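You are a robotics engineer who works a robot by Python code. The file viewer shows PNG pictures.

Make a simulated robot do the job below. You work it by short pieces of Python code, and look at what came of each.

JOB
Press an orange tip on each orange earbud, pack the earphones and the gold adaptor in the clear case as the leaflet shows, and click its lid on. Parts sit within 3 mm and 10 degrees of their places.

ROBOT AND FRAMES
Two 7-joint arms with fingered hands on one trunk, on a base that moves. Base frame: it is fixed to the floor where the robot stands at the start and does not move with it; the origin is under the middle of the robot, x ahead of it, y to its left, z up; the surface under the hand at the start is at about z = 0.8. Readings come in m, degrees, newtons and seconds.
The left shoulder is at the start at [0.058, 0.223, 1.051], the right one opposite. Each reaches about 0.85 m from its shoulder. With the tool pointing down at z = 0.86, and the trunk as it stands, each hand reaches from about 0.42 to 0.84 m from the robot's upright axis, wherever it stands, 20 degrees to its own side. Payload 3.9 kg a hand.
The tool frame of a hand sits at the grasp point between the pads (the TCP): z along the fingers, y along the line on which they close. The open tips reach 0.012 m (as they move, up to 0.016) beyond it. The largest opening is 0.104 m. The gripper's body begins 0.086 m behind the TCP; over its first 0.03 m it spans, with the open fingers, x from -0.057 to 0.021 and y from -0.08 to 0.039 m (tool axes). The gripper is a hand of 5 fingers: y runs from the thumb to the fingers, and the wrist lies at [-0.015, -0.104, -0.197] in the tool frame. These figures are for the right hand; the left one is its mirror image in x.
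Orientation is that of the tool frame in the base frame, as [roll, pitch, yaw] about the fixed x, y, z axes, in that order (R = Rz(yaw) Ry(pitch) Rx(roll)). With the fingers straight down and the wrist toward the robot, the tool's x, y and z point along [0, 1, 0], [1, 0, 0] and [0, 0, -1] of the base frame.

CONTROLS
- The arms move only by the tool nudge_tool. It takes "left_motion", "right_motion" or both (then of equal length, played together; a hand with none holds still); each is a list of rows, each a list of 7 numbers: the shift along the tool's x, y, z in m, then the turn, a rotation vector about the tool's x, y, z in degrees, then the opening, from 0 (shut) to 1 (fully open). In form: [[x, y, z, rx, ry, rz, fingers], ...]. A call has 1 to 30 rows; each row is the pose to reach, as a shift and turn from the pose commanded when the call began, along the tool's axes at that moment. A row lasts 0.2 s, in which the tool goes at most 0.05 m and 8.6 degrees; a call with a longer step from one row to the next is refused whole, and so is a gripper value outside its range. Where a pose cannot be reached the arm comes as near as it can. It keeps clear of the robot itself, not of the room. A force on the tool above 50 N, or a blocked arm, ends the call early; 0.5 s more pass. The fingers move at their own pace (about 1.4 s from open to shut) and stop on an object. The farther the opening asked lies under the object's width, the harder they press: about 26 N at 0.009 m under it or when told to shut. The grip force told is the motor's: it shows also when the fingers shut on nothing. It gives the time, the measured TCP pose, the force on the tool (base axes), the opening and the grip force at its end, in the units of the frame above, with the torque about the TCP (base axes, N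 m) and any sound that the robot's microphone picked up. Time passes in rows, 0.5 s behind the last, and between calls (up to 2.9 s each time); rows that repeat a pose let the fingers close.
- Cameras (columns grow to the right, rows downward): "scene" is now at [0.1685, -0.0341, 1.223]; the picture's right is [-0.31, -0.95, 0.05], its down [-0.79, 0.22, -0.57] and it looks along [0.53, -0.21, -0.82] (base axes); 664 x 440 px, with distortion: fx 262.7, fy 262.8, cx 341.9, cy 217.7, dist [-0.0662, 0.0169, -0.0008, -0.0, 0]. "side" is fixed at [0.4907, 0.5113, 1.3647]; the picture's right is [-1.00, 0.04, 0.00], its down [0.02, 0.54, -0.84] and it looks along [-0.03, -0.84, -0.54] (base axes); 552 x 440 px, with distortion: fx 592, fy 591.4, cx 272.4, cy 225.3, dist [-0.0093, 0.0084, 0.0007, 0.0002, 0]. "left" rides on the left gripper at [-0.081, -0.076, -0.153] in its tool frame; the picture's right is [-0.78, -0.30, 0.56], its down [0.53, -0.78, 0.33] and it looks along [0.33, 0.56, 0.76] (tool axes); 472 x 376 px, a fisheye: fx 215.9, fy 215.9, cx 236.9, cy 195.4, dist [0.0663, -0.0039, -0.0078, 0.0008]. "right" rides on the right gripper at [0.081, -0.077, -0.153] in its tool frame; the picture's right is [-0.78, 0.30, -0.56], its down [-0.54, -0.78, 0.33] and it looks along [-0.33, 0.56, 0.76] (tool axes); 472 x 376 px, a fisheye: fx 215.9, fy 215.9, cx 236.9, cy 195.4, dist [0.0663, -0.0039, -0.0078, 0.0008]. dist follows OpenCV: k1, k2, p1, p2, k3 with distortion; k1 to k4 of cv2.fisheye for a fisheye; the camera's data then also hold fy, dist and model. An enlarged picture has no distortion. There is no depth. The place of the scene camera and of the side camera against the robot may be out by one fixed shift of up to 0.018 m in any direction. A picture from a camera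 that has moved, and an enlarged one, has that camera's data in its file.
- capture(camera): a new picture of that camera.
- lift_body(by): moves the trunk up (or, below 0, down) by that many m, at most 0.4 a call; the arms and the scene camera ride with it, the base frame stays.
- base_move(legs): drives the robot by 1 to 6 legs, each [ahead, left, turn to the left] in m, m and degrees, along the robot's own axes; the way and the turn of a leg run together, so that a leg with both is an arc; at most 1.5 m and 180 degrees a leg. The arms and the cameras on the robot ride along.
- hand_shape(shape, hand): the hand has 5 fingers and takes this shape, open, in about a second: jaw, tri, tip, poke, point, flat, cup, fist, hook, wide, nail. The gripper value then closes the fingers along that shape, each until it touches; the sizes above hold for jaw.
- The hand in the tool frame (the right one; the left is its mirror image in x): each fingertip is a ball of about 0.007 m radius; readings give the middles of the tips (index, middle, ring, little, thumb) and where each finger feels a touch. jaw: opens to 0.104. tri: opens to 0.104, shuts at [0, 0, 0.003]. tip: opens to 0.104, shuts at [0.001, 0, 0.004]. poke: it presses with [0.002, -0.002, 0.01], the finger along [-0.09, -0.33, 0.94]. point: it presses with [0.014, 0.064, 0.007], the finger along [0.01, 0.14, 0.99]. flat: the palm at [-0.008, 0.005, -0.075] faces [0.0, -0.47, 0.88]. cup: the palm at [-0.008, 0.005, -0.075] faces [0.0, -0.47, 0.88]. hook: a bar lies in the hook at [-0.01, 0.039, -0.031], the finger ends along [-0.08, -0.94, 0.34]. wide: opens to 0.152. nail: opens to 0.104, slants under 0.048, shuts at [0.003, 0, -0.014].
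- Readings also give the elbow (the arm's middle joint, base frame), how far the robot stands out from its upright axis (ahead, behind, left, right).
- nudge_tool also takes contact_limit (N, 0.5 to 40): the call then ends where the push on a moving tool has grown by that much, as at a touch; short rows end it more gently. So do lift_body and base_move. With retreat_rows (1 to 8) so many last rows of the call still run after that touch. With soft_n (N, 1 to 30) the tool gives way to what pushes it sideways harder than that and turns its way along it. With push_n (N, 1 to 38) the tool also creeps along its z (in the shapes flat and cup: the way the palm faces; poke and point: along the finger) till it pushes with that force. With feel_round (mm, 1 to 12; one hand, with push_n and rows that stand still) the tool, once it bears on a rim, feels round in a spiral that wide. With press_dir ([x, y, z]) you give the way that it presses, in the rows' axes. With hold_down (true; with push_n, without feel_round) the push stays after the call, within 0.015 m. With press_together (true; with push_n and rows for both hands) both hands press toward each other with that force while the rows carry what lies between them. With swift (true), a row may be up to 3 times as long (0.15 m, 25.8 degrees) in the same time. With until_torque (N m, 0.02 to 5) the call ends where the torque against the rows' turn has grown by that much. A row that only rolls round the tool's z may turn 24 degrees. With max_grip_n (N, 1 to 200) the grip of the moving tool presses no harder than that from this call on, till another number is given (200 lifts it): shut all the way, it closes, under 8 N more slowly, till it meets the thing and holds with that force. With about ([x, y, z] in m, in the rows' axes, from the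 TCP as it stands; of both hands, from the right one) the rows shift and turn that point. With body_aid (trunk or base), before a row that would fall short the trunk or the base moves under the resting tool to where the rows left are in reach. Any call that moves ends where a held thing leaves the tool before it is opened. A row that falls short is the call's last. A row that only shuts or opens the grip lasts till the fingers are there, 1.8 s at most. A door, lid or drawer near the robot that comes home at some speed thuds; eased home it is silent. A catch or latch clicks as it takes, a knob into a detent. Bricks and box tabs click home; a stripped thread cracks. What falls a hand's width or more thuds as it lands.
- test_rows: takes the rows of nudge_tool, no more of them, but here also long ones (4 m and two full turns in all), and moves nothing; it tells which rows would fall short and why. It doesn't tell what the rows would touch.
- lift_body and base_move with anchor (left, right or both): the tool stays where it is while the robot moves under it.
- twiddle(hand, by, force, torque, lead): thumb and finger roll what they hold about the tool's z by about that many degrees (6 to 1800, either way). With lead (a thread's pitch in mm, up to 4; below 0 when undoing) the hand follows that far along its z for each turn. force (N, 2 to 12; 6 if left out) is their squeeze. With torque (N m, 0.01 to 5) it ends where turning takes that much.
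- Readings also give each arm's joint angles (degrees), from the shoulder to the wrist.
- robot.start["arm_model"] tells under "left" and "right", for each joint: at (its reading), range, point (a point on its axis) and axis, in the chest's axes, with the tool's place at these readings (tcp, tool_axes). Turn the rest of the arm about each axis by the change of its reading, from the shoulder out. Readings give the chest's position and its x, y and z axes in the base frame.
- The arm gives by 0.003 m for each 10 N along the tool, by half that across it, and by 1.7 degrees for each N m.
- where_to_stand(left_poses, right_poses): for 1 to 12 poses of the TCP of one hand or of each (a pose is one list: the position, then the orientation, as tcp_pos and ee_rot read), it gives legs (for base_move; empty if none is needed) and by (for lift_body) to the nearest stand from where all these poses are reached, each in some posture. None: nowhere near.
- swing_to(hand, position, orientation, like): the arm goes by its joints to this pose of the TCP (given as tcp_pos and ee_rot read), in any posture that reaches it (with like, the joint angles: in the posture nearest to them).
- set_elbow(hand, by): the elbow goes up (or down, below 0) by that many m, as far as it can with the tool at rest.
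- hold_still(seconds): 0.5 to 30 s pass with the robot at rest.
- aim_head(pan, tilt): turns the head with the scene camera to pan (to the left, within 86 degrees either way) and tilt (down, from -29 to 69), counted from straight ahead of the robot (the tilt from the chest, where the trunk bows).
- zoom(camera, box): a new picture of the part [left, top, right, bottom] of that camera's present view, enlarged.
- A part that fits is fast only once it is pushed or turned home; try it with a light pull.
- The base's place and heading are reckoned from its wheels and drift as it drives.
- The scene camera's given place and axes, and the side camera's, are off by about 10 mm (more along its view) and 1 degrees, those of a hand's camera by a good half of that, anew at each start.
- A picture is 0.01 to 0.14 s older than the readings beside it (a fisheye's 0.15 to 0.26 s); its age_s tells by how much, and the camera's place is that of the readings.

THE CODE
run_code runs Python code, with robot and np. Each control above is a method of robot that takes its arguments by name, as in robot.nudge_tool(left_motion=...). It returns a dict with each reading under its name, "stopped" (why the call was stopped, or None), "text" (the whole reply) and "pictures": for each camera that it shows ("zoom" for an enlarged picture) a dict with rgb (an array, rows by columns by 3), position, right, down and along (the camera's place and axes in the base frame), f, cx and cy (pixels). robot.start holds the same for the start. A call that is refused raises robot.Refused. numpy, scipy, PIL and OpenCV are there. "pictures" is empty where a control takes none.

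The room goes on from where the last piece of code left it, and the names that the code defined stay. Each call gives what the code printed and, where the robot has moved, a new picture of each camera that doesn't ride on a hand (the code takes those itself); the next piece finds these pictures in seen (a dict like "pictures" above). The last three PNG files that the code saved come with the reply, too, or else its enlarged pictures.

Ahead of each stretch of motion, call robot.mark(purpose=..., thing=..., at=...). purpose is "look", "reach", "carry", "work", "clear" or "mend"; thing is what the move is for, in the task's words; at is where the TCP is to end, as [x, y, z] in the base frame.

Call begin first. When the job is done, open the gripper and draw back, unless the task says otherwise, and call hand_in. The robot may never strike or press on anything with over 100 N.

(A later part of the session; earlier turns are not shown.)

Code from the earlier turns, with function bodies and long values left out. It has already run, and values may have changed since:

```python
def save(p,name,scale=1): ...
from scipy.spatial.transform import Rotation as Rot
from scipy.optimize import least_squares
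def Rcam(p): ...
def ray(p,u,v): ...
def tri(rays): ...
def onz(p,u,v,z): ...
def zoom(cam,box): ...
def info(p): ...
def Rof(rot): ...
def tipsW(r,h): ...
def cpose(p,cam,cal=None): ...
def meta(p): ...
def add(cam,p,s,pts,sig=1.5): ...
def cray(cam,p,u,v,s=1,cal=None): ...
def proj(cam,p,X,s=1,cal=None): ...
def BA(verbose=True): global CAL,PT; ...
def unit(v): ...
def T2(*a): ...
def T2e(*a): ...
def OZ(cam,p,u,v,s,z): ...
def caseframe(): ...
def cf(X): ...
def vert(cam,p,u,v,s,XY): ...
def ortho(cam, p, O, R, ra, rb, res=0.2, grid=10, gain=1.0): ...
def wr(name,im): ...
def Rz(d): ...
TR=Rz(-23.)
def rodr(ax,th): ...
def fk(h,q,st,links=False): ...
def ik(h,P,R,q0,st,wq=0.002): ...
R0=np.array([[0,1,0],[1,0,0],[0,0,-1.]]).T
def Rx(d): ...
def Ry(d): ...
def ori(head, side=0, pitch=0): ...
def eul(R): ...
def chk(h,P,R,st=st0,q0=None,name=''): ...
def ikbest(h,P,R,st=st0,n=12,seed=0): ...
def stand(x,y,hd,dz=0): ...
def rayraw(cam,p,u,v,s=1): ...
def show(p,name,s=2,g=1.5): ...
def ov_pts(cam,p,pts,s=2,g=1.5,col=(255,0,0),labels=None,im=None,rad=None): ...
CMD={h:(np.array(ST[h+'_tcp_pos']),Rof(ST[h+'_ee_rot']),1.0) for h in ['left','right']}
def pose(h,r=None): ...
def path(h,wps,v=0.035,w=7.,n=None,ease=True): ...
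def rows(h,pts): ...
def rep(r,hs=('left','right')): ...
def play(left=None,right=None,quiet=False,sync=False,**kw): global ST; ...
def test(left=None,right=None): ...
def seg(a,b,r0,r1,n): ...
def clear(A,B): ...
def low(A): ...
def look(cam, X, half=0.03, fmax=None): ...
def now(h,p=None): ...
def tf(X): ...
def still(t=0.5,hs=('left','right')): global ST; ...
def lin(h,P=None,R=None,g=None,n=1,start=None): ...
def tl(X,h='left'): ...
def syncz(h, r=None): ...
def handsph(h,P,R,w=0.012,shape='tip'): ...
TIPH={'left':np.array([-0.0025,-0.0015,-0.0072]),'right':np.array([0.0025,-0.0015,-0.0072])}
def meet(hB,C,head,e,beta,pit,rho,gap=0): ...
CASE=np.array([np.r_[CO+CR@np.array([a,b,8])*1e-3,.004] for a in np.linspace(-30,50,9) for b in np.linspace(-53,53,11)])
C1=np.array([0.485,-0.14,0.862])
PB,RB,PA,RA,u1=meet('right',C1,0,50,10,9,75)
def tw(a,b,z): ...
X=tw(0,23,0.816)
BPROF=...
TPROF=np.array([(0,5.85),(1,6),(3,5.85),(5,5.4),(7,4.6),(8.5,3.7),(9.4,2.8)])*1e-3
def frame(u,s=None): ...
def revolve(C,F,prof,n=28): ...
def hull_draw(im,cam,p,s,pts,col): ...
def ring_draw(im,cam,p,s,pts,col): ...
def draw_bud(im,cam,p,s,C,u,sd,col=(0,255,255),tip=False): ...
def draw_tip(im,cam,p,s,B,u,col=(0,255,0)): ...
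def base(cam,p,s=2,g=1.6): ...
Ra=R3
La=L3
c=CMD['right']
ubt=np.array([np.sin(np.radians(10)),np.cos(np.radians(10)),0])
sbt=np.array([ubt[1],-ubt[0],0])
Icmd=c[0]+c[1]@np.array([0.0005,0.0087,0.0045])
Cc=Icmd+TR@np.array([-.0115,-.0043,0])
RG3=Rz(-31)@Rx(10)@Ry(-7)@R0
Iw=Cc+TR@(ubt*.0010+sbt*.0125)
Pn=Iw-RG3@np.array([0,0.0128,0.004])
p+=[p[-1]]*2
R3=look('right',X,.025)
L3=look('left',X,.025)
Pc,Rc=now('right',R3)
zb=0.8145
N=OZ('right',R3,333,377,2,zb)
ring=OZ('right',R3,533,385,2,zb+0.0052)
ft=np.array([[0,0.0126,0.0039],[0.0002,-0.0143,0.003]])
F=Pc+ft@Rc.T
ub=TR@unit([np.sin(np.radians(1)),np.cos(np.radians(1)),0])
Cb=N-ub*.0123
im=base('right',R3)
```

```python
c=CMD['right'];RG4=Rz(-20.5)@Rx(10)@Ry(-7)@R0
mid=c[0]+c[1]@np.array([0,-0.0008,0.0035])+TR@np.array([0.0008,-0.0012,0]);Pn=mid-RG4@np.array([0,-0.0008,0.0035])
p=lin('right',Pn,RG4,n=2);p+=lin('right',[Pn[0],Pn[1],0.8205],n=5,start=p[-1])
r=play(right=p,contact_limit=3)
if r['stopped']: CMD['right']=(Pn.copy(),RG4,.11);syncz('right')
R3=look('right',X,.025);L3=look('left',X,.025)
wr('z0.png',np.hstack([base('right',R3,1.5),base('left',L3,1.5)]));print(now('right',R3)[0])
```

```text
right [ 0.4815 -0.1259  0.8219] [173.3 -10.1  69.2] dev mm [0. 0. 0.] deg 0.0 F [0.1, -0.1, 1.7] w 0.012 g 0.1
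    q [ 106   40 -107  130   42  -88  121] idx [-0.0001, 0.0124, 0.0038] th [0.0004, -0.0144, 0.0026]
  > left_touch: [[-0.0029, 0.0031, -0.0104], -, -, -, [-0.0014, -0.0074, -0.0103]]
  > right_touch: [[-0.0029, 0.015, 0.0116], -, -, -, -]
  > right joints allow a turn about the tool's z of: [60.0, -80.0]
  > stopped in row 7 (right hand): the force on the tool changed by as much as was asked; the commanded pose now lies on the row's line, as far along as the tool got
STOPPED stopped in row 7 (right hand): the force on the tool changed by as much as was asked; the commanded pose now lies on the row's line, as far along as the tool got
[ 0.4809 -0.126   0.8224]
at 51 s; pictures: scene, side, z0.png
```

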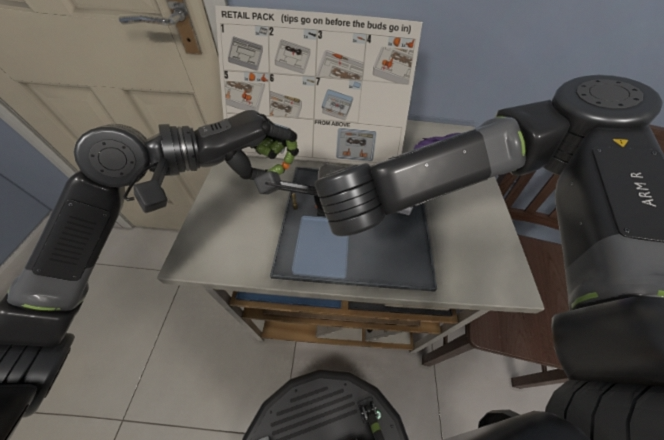

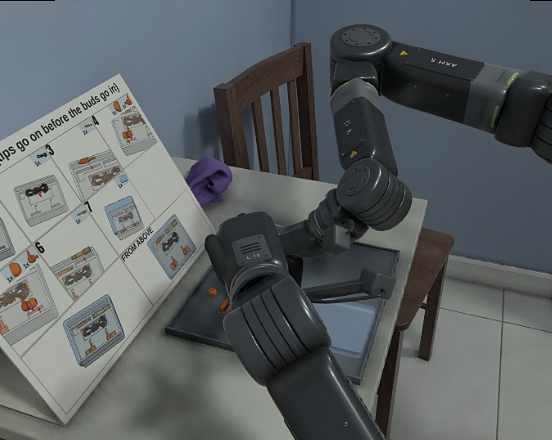

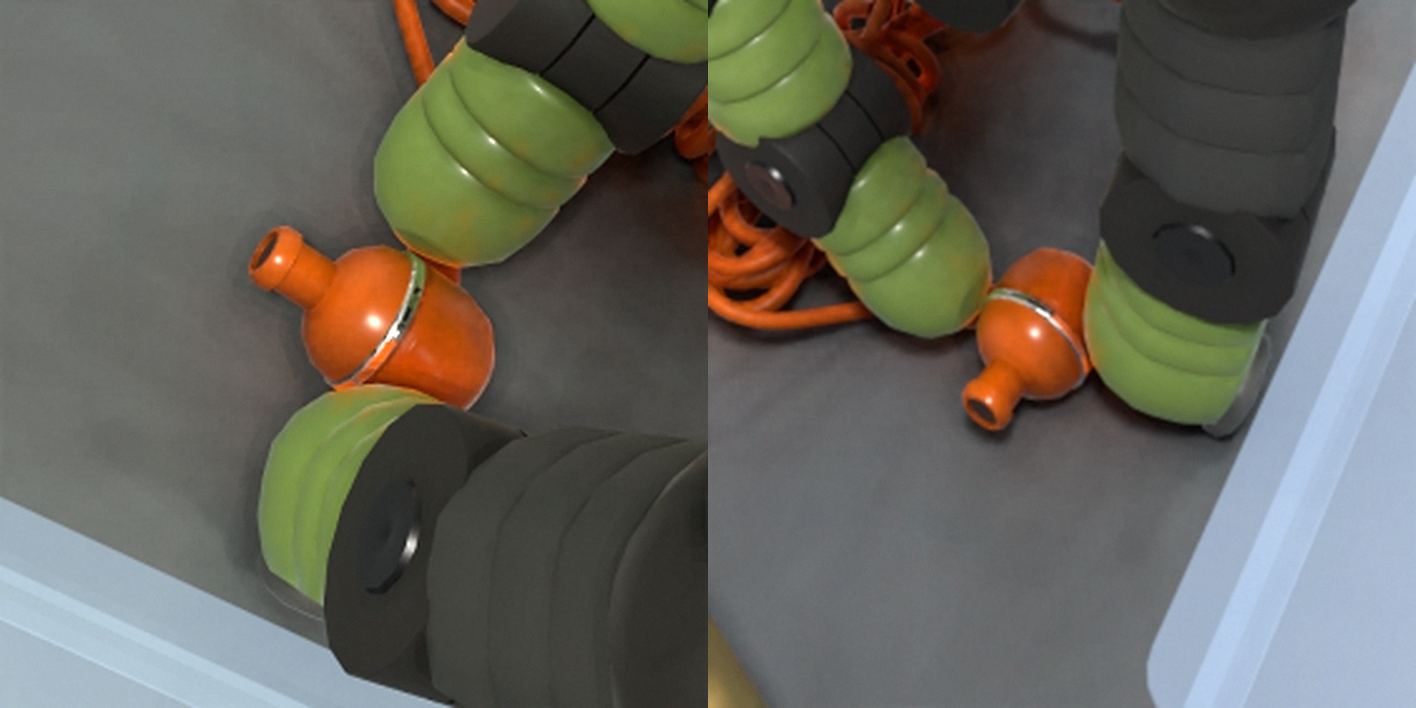

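```python
r=play(right=lin('right',g=0.0,n=4),max_grip_n=7)
R3=look('right',X,.025);L3=look('left',X,.025)
wr('z0.png',np.hstack([base('right',R3,1.5),base('left',L3,1.5)]));print(now('right',R3)[0])
```

```text
right [ 0.4814 -0.1263  0.8237] [173.3 -10.1  69.2] dev mm [ 0.2 -1.   1.8] deg 0.4 F [1.3, -1.7, 2.3] w 0.0033 g 7.4
    q [ 106   40 -107  130   42  -88  121] idx [0.0001, 0.0091, 0.005] th [-0.0001, -0.0098, 0.0031]
  > left_mean force: [-0.06, -0.03, 0.05]
  > left_touch: [[-0.0036, 0.003, -0.0099], -, -, -, [-0.0011, -0.0066, -0.0098]]
  > right_mean force: [0.66, -0.34, 2.53]
  > right_touch: [[-0.0003, 0.0075, 0.0075], -, -, -, [0.0001, -0.0056, 0.0054]]
  > right joints allow a turn about the tool's z of: [60.0, -80.0]
[ 0.4814 -0.125   0.8231]
at 53 s; pictures: scene, side, z0.png
```

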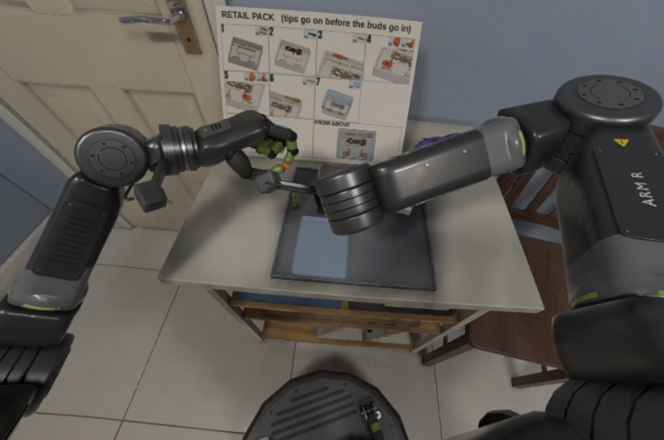

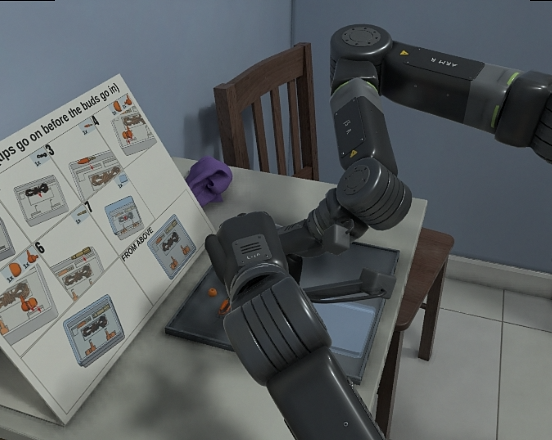

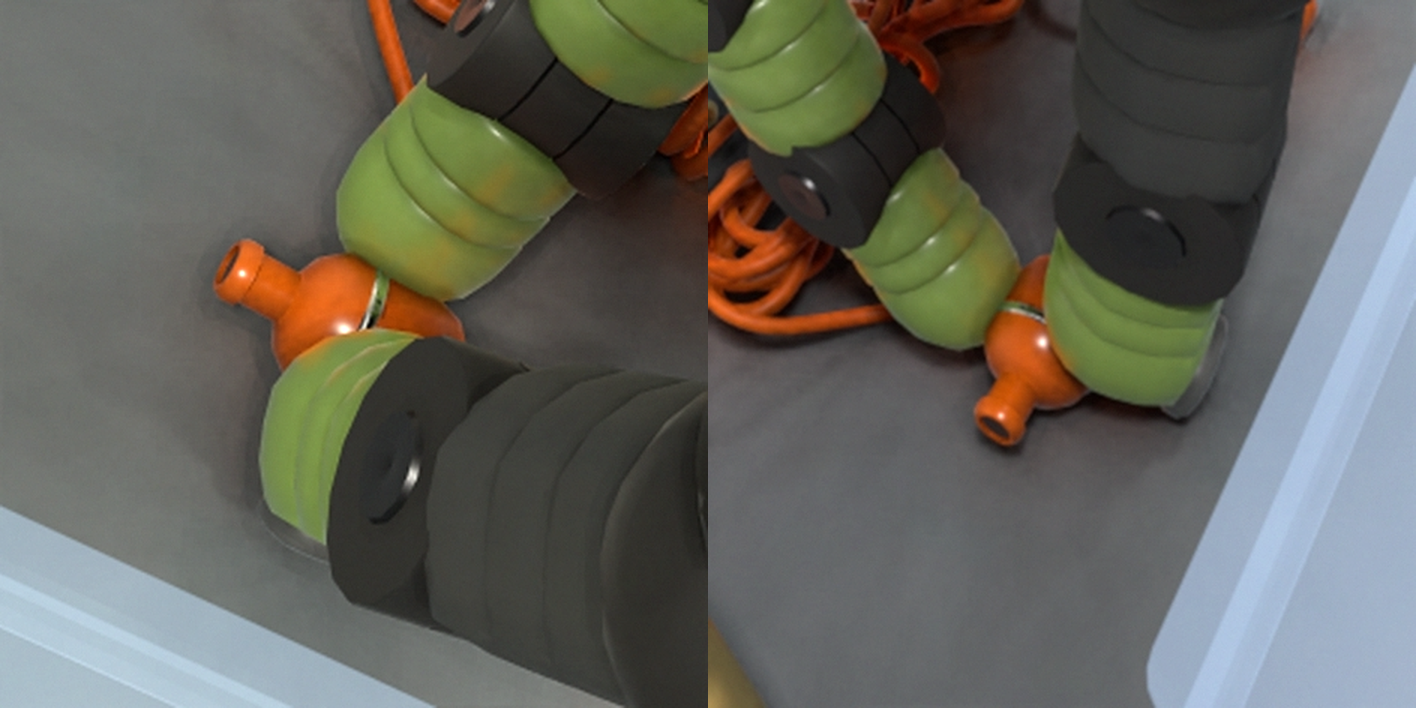

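```python
robot.mark(purpose='carry',thing='orange earbud (left one)',at=[float(x) for x in PB])
p=lin('right',CMD['right'][0]+[0,0,.007],n=3);p+=[p[-1]]*2
r=play(right=p)
X2=X+[0,0,.005]
R3=look('right',X2,.025);L3=look('left',X2,.025)
wr('z0.png',np.hstack([base('right',R3,1.5),base('left',L3,1.5)]));print(now('right',R3)[0])
```

```text
right [ 0.482  -0.127   0.8283] [173.3 -10.2  69.3] dev mm [ 0.8 -1.7 -0.6] deg 0.4 F [-0.9, 0.0, 0.7] w 0.0035 g 7.0
    q [ 107   40 -106  130   43  -88  120] idx [0.0006, 0.0091, 0.0036] th [0.0002, -0.011, 0.003]
  > left_mean force: [-0.01, -0.07, -0.28]
  > left_touch: [[-0.0026, 0.0031, -0.0105], -, -, -, [-0.0007, -0.0074, -0.01]]
  > right_mean force: [-0.17, -0.25, -0.47]
  > right_touch: [[0.0013, 0.0051, 0.0068], -, -, -, [-0.0003, -0.0043, 0.0051]]
  > right joints allow a turn about the tool's z of: [60.0, -80.0]
[ 0.481  -0.1266  0.8291]
at 54 s; pictures: scene, side, z0.png
```

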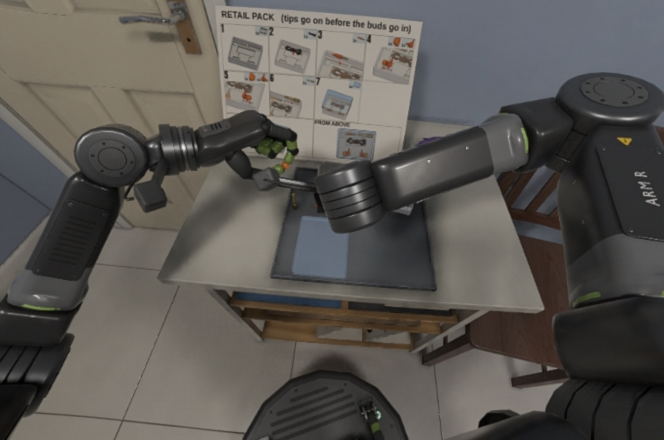

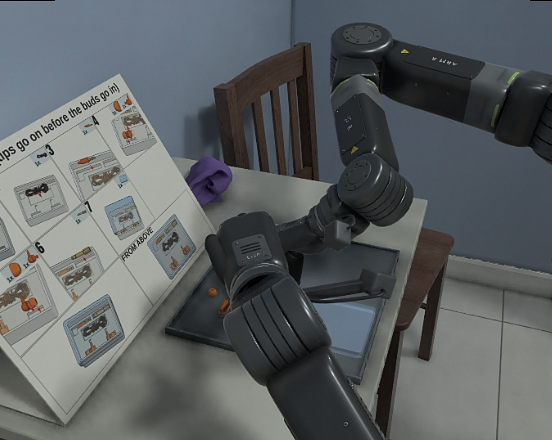

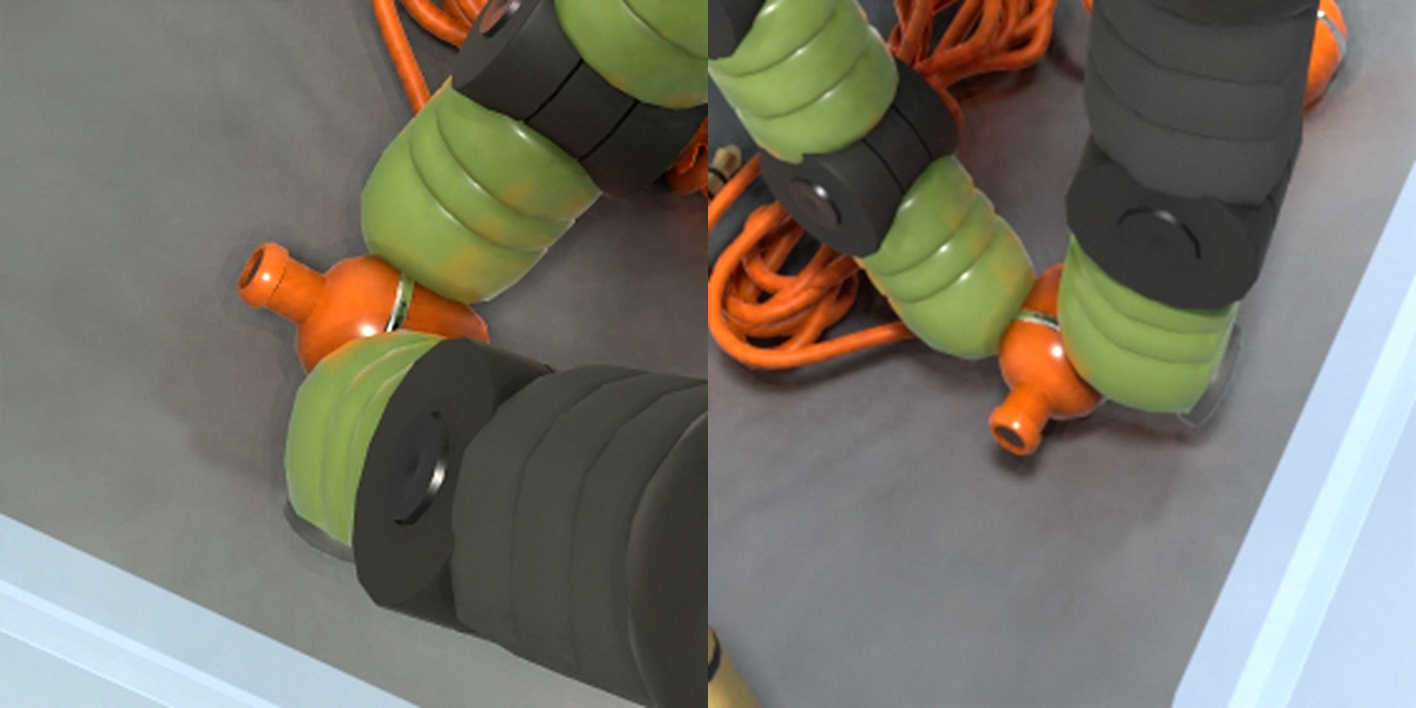

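```python
cB=CMD['right']
BUDu=cB[1].T@(TR@unit([np.sin(np.radians(1)),np.cos(np.radians(1)),0]));BUDs=cB[1].T@(TR@unit([1,0,-.23]))
BUDc=np.array([0,-0.0005,0.0035])+cB[1].T@np.array([0,0,-0.0047])+BUDu*0.0003
print(BUDu,BUDc)
def align(R,vt,vw):
    a=R@vt;x=np.cross(a,vw);n=np.linalg.norm(x)
    return R if n<1e-9 else Rot.from_rotvec(x/n*np.arctan2(n,a@vw)).as_matrix()@R
RB1=align(Rz(0)@Rx(60)@Ry(-7)@R0,BUDu,u1);PB1=C1-RB1@BUDc
PA1=C1+u1*(0.0123+0.020)-RA@TIPH['left']
pr=path('right',[(cB[0]+[0,-0.002,0.012],Rz(-18)@Rx(16)@Ry(-7)@R0,None),(PB1,RB1,None)],v=0.008,w=5)
pl=path('left',[(PA1,RA,None)],n=len(pr))
print(len(pr),[(clear(handsph('left',a[0],a[1],.008,'nail'),handsph('right',b[0],b[1],.006))[0],clear(handsph('right',b[0],b[1],.006),CASE)[0]) for a,b in zip(pl,pr)])
test(left=pl,right=pr)
```

```text
[0.983  0.0395 0.1795] [-0.0005 -0.0011  0.0081]
13 [(np.float64(43.5), np.float64(33.5)), (np.float64(44.4), np.float64(34.3)), (np.float64(46.7), np.float64(33.0)), (np.float64(49.8), np.float64(31.8)), (np.float64(51.5), np.float64(30.6)), (np.float64(52.1), np.float64(28.7)), (np.float64(51.4), np.float64(26.8)), (np.float64(48.1), np.float64(24.8)), (np.float64(43.7), np.float64(22.1)), (np.float64(39.2), np.float64(19.1)), (np.float64(34.3), np.float64(16.1)), (np.float64(29.7), np.float64(13.2)), (np.float64(25.4), np.float64(10.5))]
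every row is in reach
left fingertips at the last pose, as now bent (base frame): [[0.485, -0.122, 0.896], [0.495, -0.084, 0.918], [0.509, -0.074, 0.918], [0.521, -0.067, 0.92], [0.481, -0.104, 0.883]]
right fingertips at the last pose, as now bent (base frame): [[0.494, -0.144, 0.866], [0.477, -0.201, 0.888], [0.474, -0.216, 0.877], [0.474, -0.226, 0.869], [0.474, -0.144, 0.864]]
at 54 s; pictures: scene, side
```

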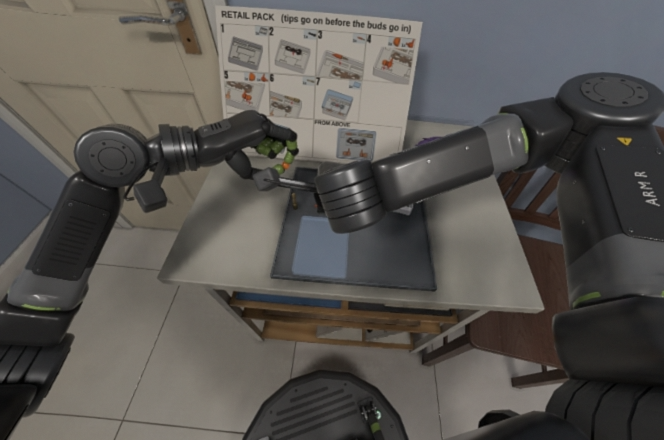

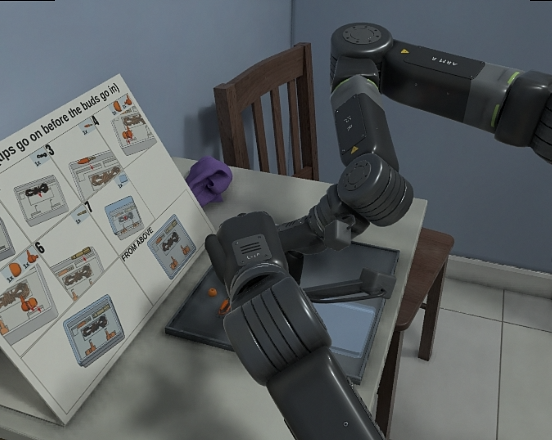

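```python
r=play(left=pl+[pl[-1]]*2,right=pr+[pr[-1]]*2)
Xm=C1+u1*0.018
def views(X,half=.028,cams=('right','left','scene'),g=1.5):
    V={c:look(c,X,half) for c in cams}
    for i,c in enumerate(cams): show(V[c],f'z{i}.png',2,g)
    return V
V=views(Xm)
```

```text
left [ 0.4864 -0.1231  0.881 ] [140.7   9.7  11.5] dev mm [-1.4  1.4 -0.7] deg 0.3 F [0.1, 0.5, 0.5] w 0.0052 g 2.9
    q [ 55  15 -44  98  82 -50 -23] idx [-0.0038, 0.0089, -0.0136] th [-0.0015, -0.013, -0.0149]
right [ 0.4845 -0.1478  0.8674] [167.8 -60.1  96.9] dev mm [-0.6 -0.9  0.8] deg 0.3 F [-0.1, -0.6, 0.8] w 0.0017 g 6.7
    q [ 86  74 -96 124  20  -9 124] idx [0.002, 0.0087, 0.0048] th [0.0012, -0.0101, 0.0026]
  > left_mean force: [-0.22, 0.06, -0.13]
  > left_touch: [[-0.0027, 0.0027, -0.0101], -, -, -, [-0.0008, -0.0069, -0.0106]]
  > right_mean force: [0.32, 0.07, -0.29]
  > right_touch: [[0.0007, 0.0049, 0.0065], -, -, -, [-0.0002, -0.0051, 0.0057]]
  > left joints allow a turn about the tool's z of: [160.0, -110.0]
  > right joints allow a turn about the tool's z of: [170.0, -360.0]
at 57 s; pictures: scene, side, z0.png, z1.png, z2.png
```

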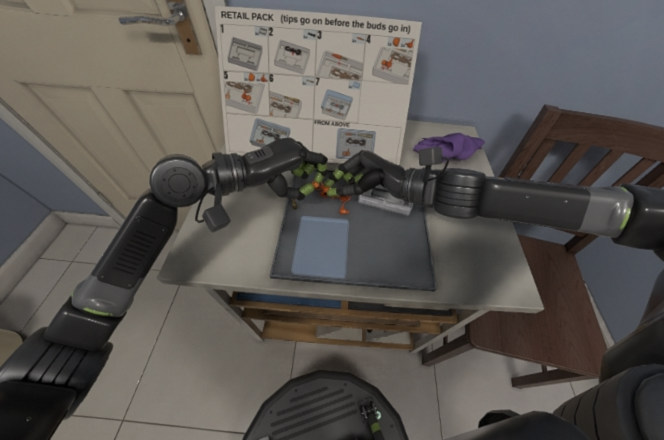

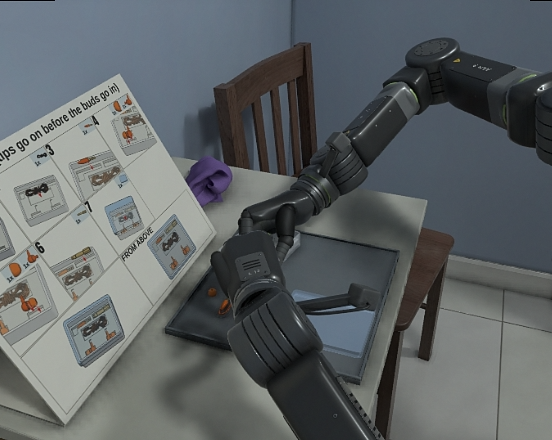

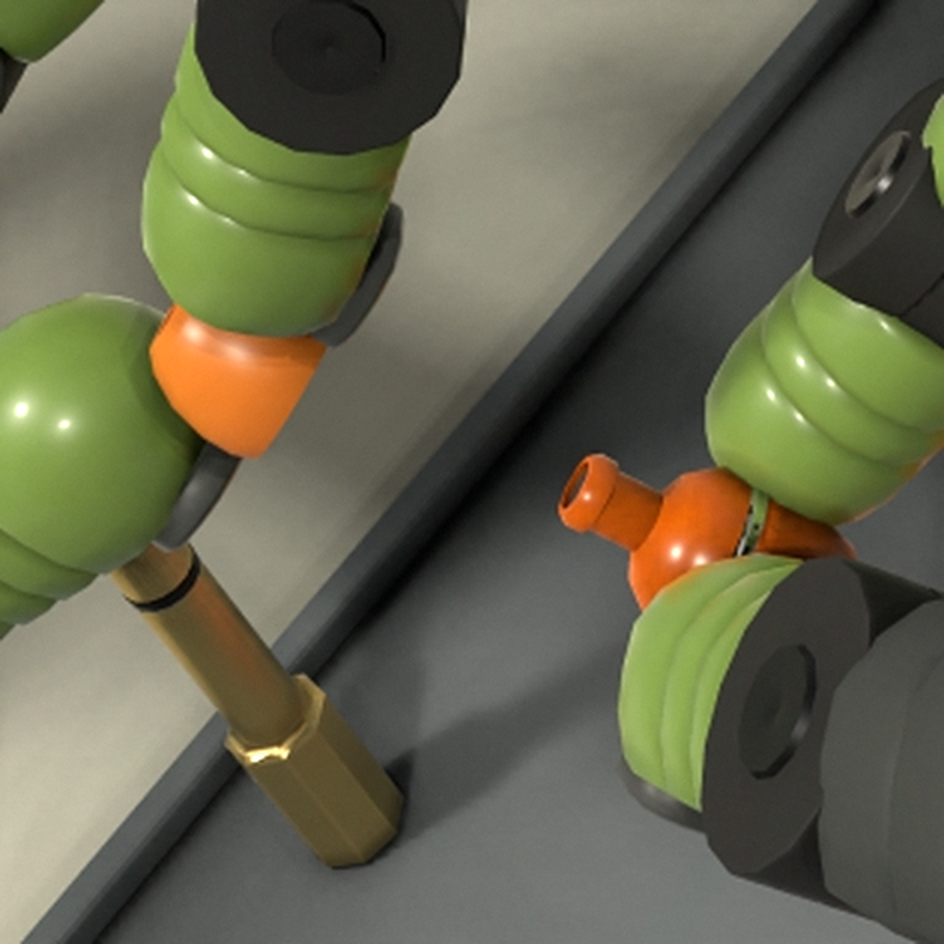

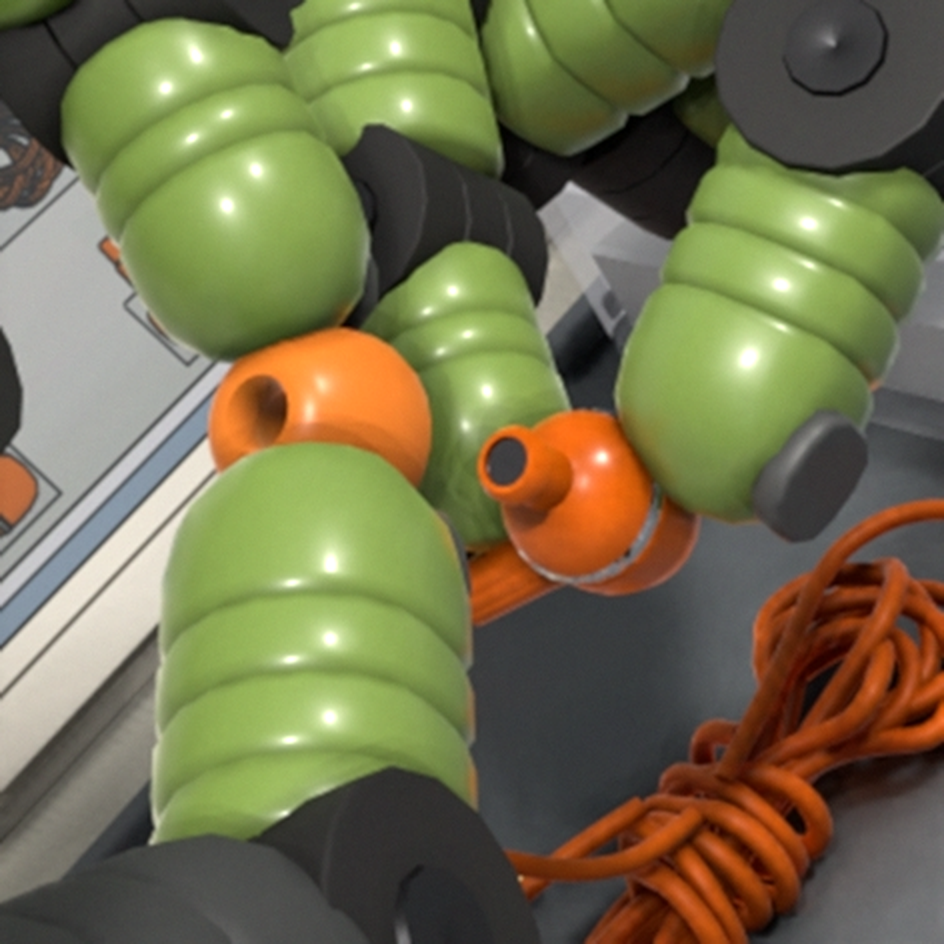

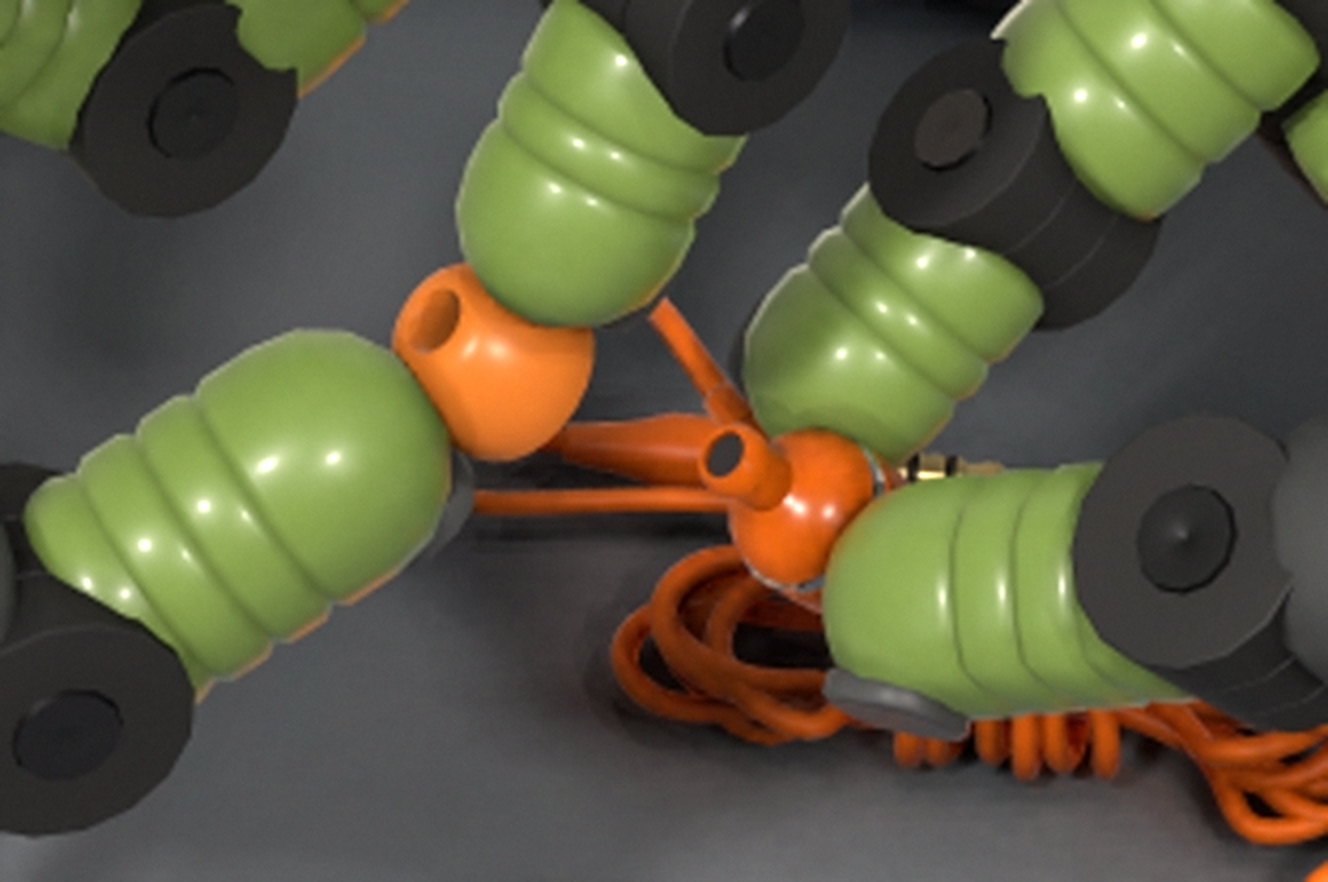

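```python
from scipy.spatial import ConvexHull
def sdist(uv,pts):
    H=ConvexHull(uv);return (np.array(pts,float)@H.equations[:,:2].T+H.equations[:,2]).max(1)
def dirv(u0,d):
    F=frame(u0);return unit(u0+F[:,1]*d[0]+F[:,2]*d[1])
def parts(kind,P,u):
    F=frame(u)
    if kind=='tip': return {'sil':revolve(P,F,TPROF,48),'hole':P+u*.0094,'basering':revolve(P,F,TPROF[:1],48)}
    V=revolve(P,F,BPROF,48)
    return {'body':V[:10],'noz':V[10:12],'lip':V[12:],'end':P+u*.0123,'ring':revolve(P,F,[(.0027,.0061)],96)[0]}
def fitpair(V,obs,init,s=2,draw=True):
    cams=list(V);kinds=list(init)
    def unpack(x): return {k:(init[k][0]+x[5*i:5*i+3]*1e-3,dirv(init[k][1],x[5*i+3:5*i+5]*.02)) for i,k in enumerate(kinds)},x[5*len(kinds):].reshape(-1,2)
    def res(x):
        o,off=unpack(x);e=[]
        for k in kinds:
            G=parts(k,*o[k])
            for ci,c in enumerate(cams):
                sc_=V[c]['f']*s/np.linalg.norm(o[k][0]-V[c]['position'])*1e-3
                for f,pts in obs.get((k,c),{}).items():
                    uv=proj(c,V[c],G[f].reshape(-1,3),s)+off[ci]*sc_
                    if f in('hole','end'): e+=list((uv[0]-pts)/sc_/.12)
                    elif f=='ring': e+=list(sdist(uv,pts)/sc_/.15)
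                    else: e+=list(sdist(uv,pts)/sc_/.15)
        return np.r_[e,off.ravel()/1.5]
    sol=least_squares(res,np.zeros(5*len(kinds)+2*len(cams)),diff_step=None,loss='soft_l1');o,off=unpack(sol.x)
    print('rms',np.sqrt((sol.fun**2).mean()).round(2),'offsets',off.round(1).tolist())
    if draw:
      for ci,c in enumerate(cams):
        p=dict(V[c]);sc_=p['f']/np.linalg.norm(o[kinds[0]][0]-p['position'])*1e-3;p['cx']+=off[ci,0]*sc_;p['cy']+=off[ci,1]*sc_
        im=base(c,p,s,1.4)
        if 'bud' in o: draw_bud(im,c,p,s,*o['bud'],np.array([1,0,0.]))
        if 'tip' in o: draw_tip(im,c,p,s,*o['tip'])
        wr(f'z{ci}.png',im)
    return o
obs={('tip','right'):{'sil':[(151,352),(156,378),(175,410),(205,438),(245,457),(165,320),(275,432),(300,388),(322,353)]},
('tip','left'):{'hole':(256,412),'sil':[(210,420),(216,390),(345,328),(385,342),(415,373),(431,420),(426,465),(216,462)]},
('tip','scene'):{'hole':(434,319),'sil':[(394,330),(403,302),(428,276),(460,264),(594,350),(586,390),(566,425),(537,450),(498,461),(465,453)]},
('bud','right'):{'end':(576,489),'lip':[(600,454),(580,532),(559,510)],'noz':[(640,482),(612,541)],'body':[(715,467),(685,475),(630,575),(637,602),(856,555)]},
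('bud','left'):{'end':(506,461),'lip':[(479,470),(515,426),(500,500)],'body':[(590,410),(555,416),(508,532),(525,562),(610,594),(660,586),(690,555),(697,525)],'ring':[(555,577),(590,579),(625,565),(650,530)]},
('bud','scene'):{'end':(724,454),'lip':[(699,465),(735,423),(715,492)],'body':[(730,530),(745,565),(820,430),(893,472)],'ring':[(775,585),(800,588),(878,465)]}}
o=fitpair(V,obs,{'tip':(C1+u1*.0323,u1),'bud':(C1,u1)})
def rel(o):
    F=frame(o['bud'][1],[1,0,0]);d=F.T@(o['tip'][0]-o['bud'][0])*1e3;t=F.T@o['tip'][1]
    print('tip base in bud frame (u,s,n) mm',d.round(2),'tilt deg',np.degrees(np.arcsin(t[1:])).round(1),'bud',o['bud'],'tip',o['tip'])
rel(o)
```

```text
rms 1.76 offsets [[-4.7, 0.4], [-0.2, -2.5], [-2.1, 0.4]]
tip base in bud frame (u,s,n) mm [30.4  -0.41  2.61] tilt deg [2.3 3.1] bud (array([ 0.4896, -0.1432,  0.8587]), array([-0.0279,  0.6306,  0.7756])) tip (array([ 0.4884, -0.122 ,  0.8807]), array([0.0114, 0.6716, 0.7408]))
at 57 s; pictures: z0.png, z1.png, z2.png
```

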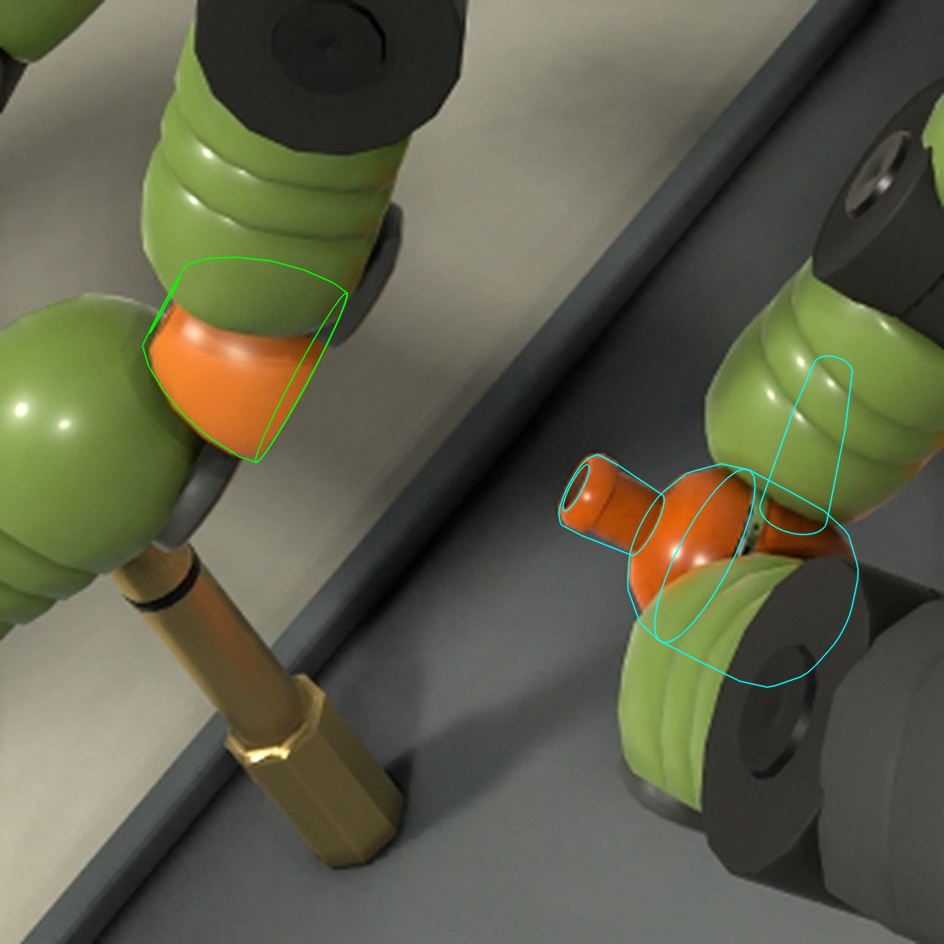

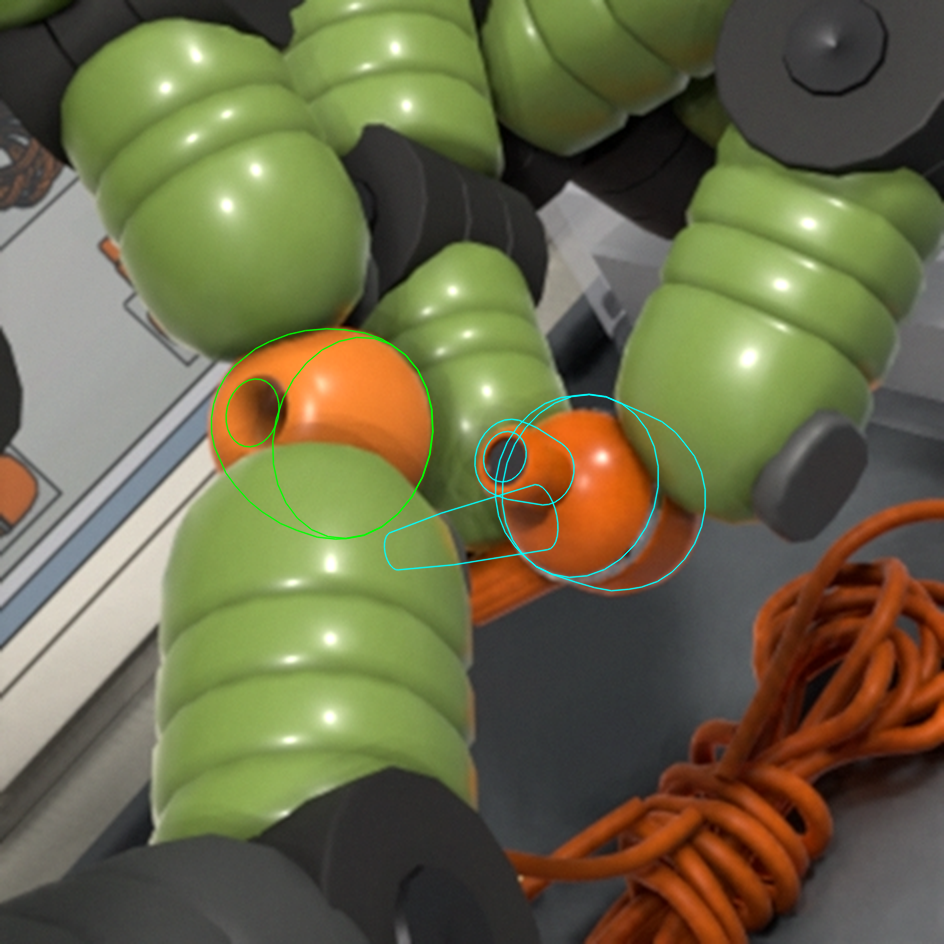

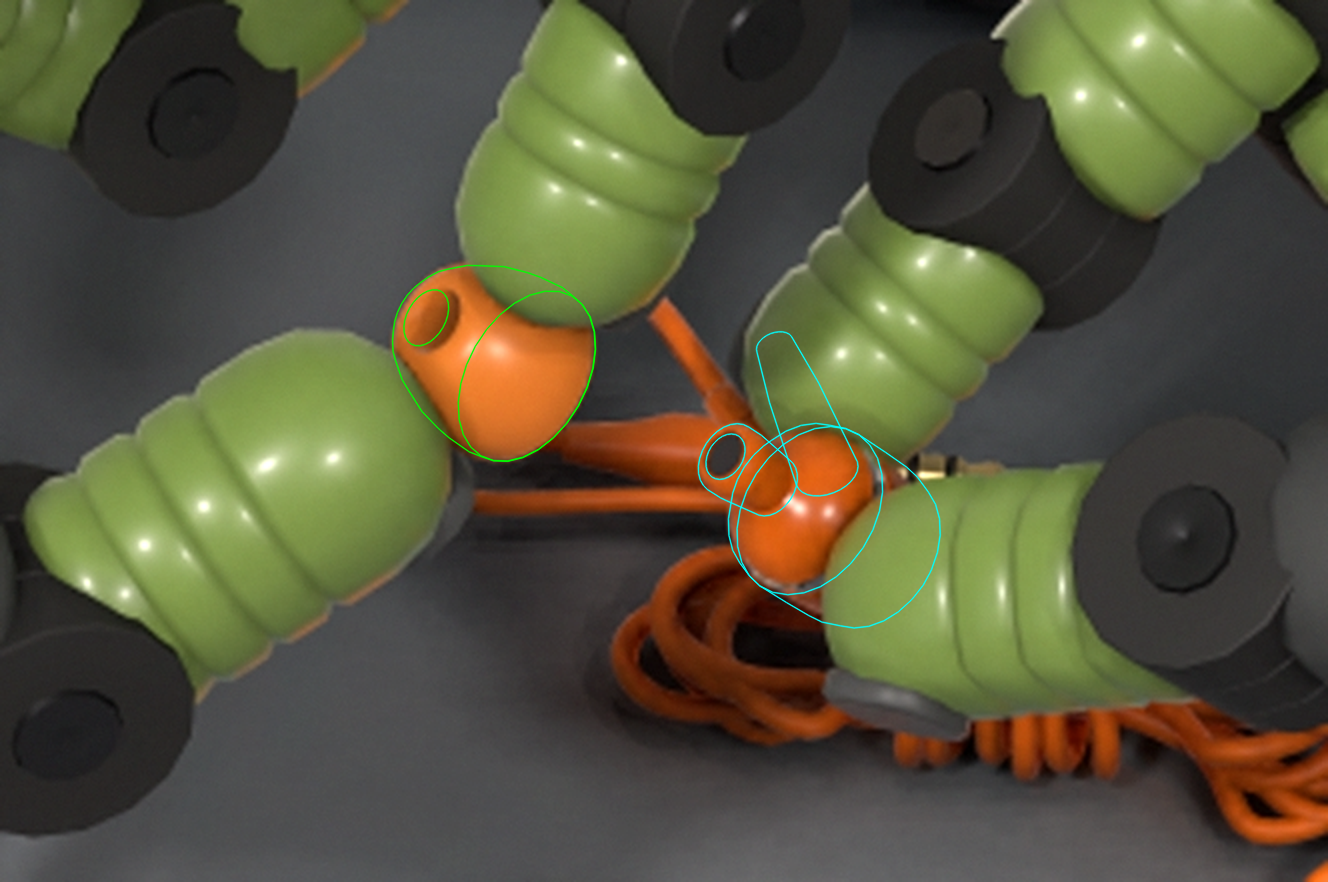

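```python
TP0=TPROF.copy();BP0=BPROF.copy();TH=.0094
def parts(kind,P,u):
    F=frame(u)
    if kind=='tip': return {'sil':revolve(P,F,TPROF,48),'hole':P+u*TH,'basering':revolve(P,F,TPROF[:1],48)}
    V=revolve(P,F,BPROF,48)
    return {'body':V[:10],'noz':V[10:12],'lip':V[12:],'end':P+u*.0123,'ring':revolve(P,F,[(.0027,BPROF[6,1]+.0001)],96)[0]}
def revolve(C,F,prof,n=28):
    t=np.linspace(0,2*np.pi,n,endpoint=False);prof=np.array(prof)
    L=np.stack([np.repeat(prof[:,:1],n,1),prof[:,1:]*np.cos(t),prof[:,1:]*np.sin(t)],-1)
    return C+L@F.T
for sh,sr,br in [(1,1,.96),(.95,1,.96),(.92,1,.96),(.95,.98,.94),(.92,.98,.96),(.9,1,.95)]:
    TPROF=TP0*[sh,sr];BPROF=BP0*[1,br];TH=.0094*sh;print(sh,sr,br,end=' ')
    o=fitpair(V,obs,{'tip':(C1+u1*.0323,u1),'bud':(C1,u1)},draw=False);F=frame(o['bud'][1],[1,0,0]);print('    ',(F.T@(o['tip'][0]-o['bud'][0])*1e3).round(2),np.degrees(np.arcsin((F.T@o['tip'][1])[1:])).round(1),o['bud'][1])
```

```text
1 1 0.96 rms 1.32 offsets [[-2.9, 0.2], [-0.3, -1.4], [-1.7, 0.2]]
     [30.18 -0.16  2.78] [2.4 3.7] [-0.0379  0.622   0.7821]
0.95 1 0.96 rms 1.17 offsets [[-1.4, 0.2], [-0.2, -1.2], [-0.9, 0.1]]
     [30.26 -0.11  2.84] [2.2 2.3] [-0.0396  0.6246  0.78  ]
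0.92 1 0.96 rms 1.19 offsets [[-0.7, 0.1], [-0.1, -1.2], [-0.5, -0.0]]
     [30.33 -0.09  2.89] [2.2 1.4] [-0.0404  0.6256  0.7791]
0.95 0.98 0.94 rms 1.05 offsets [[-0.1, -0.0], [-0.3, -0.8], [-0.4, -0.1]]
     [30.12 -0.12  2.92] [3.3 2.6] [-0.0452  0.6204  0.783 ]
0.92 0.98 0.96 rms 1.31 offsets [[-0.3, 0.1], [-0.1, -1.3], [-0.3, -0.1]]
     [30.31 -0.22  2.89] [2.8 1.2] [-0.0407  0.6261  0.7787]
0.9 1 0.95 rms 1.13 offsets [[0.0, 0.1], [-0.2, -0.9], [-0.3, -0.1]]
     [30.35 -0.01  2.98] [2.2 0.9] [-0.0434  0.6235  0.7806]
at 57 s; pictures: none, as the robot has not moved
```

```python
TPROF=TP0*[.93,1];BPROF=BP0*[1,.95];TH=.0094*.93
o=fitpair(V,obs,{'tip':(C1+u1*.0323,u1),'bud':(C1,u1)},draw=False);rel(o)
def aim(h,o,ugoal,rot=True):
    P,R,g=CMD[h];B,t=o['tip'];C,u=o['bud']
    dR=align(np.eye(3),t,u) if rot else np.eye(3)
    return C+u*ugoal+dR@(P-B),dR@R
Pn,Rn=aim('left',o,0.0148);print((Pn-CMD['left'][0])*1e3)
p=lin('left',Pn,Rn,n=4);test(left=p+lin('left',Pn-o['bud'][1]*.008,n=2,start=p[-1]))
robot.mark(purpose='work',thing='orange tip onto the left earbud',at=[float(x) for x in Pn-o['bud'][1]*.0075])
r=play(left=p+[p[-1]]*2)
Xm=o['bud'][0]+o['bud'][1]*.012
V=views(Xm,.02)
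```

```text
rms 1.05 offsets [[-0.6, 0.1], [-0.2, -1.0], [-0.6, -0.0]]
tip base in bud frame (u,s,n) mm [30.26 -0.03  2.93] tilt deg [2.3 1.9] bud (array([ 0.4872, -0.1407,  0.8617]), array([-0.0426,  0.6227,  0.7813])) tip (array([ 0.4858, -0.1196,  0.8835]), array([-0.0025,  0.6483,  0.7614]))
[  0.8728 -11.8006 -10.3452]
every row is in reach
left fingertips at the last pose, as now bent (base frame): [[0.486, -0.14, 0.879], [0.493, -0.102, 0.903], [0.508, -0.092, 0.904], [0.519, -0.085, 0.907], [0.482, -0.121, 0.867]]
left [ 0.4881 -0.1362  0.8709] [142.4   7.8  13.4] dev mm [-0.6  0.1 -0.5] deg 0.3 F [0.4, 0.0, -0.4] w 0.0052 g 2.7
    q [ 55  14 -46  98  76 -48 -20] idx [-0.0038, 0.0089, -0.0136] th [-0.0015, -0.013, -0.0149]
  > left_mean force: [0.12, 0.3, -0.02]
  > left_touch: [[-0.003, 0.0034, -0.01], -, -, -, [-0.0008, -0.007, -0.0091]]
  > right_mean force: [0.33, -0.25, 0.13]
  > right_touch: [[0.0012, 0.005, 0.0058], -, -, -, [0.0006, -0.0052, 0.0051]]
  > left joints allow a turn about the tool's z of: [160.0, -110.0]
at 59 s; pictures: scene, side, z0.png, z1.png, z2.png
```

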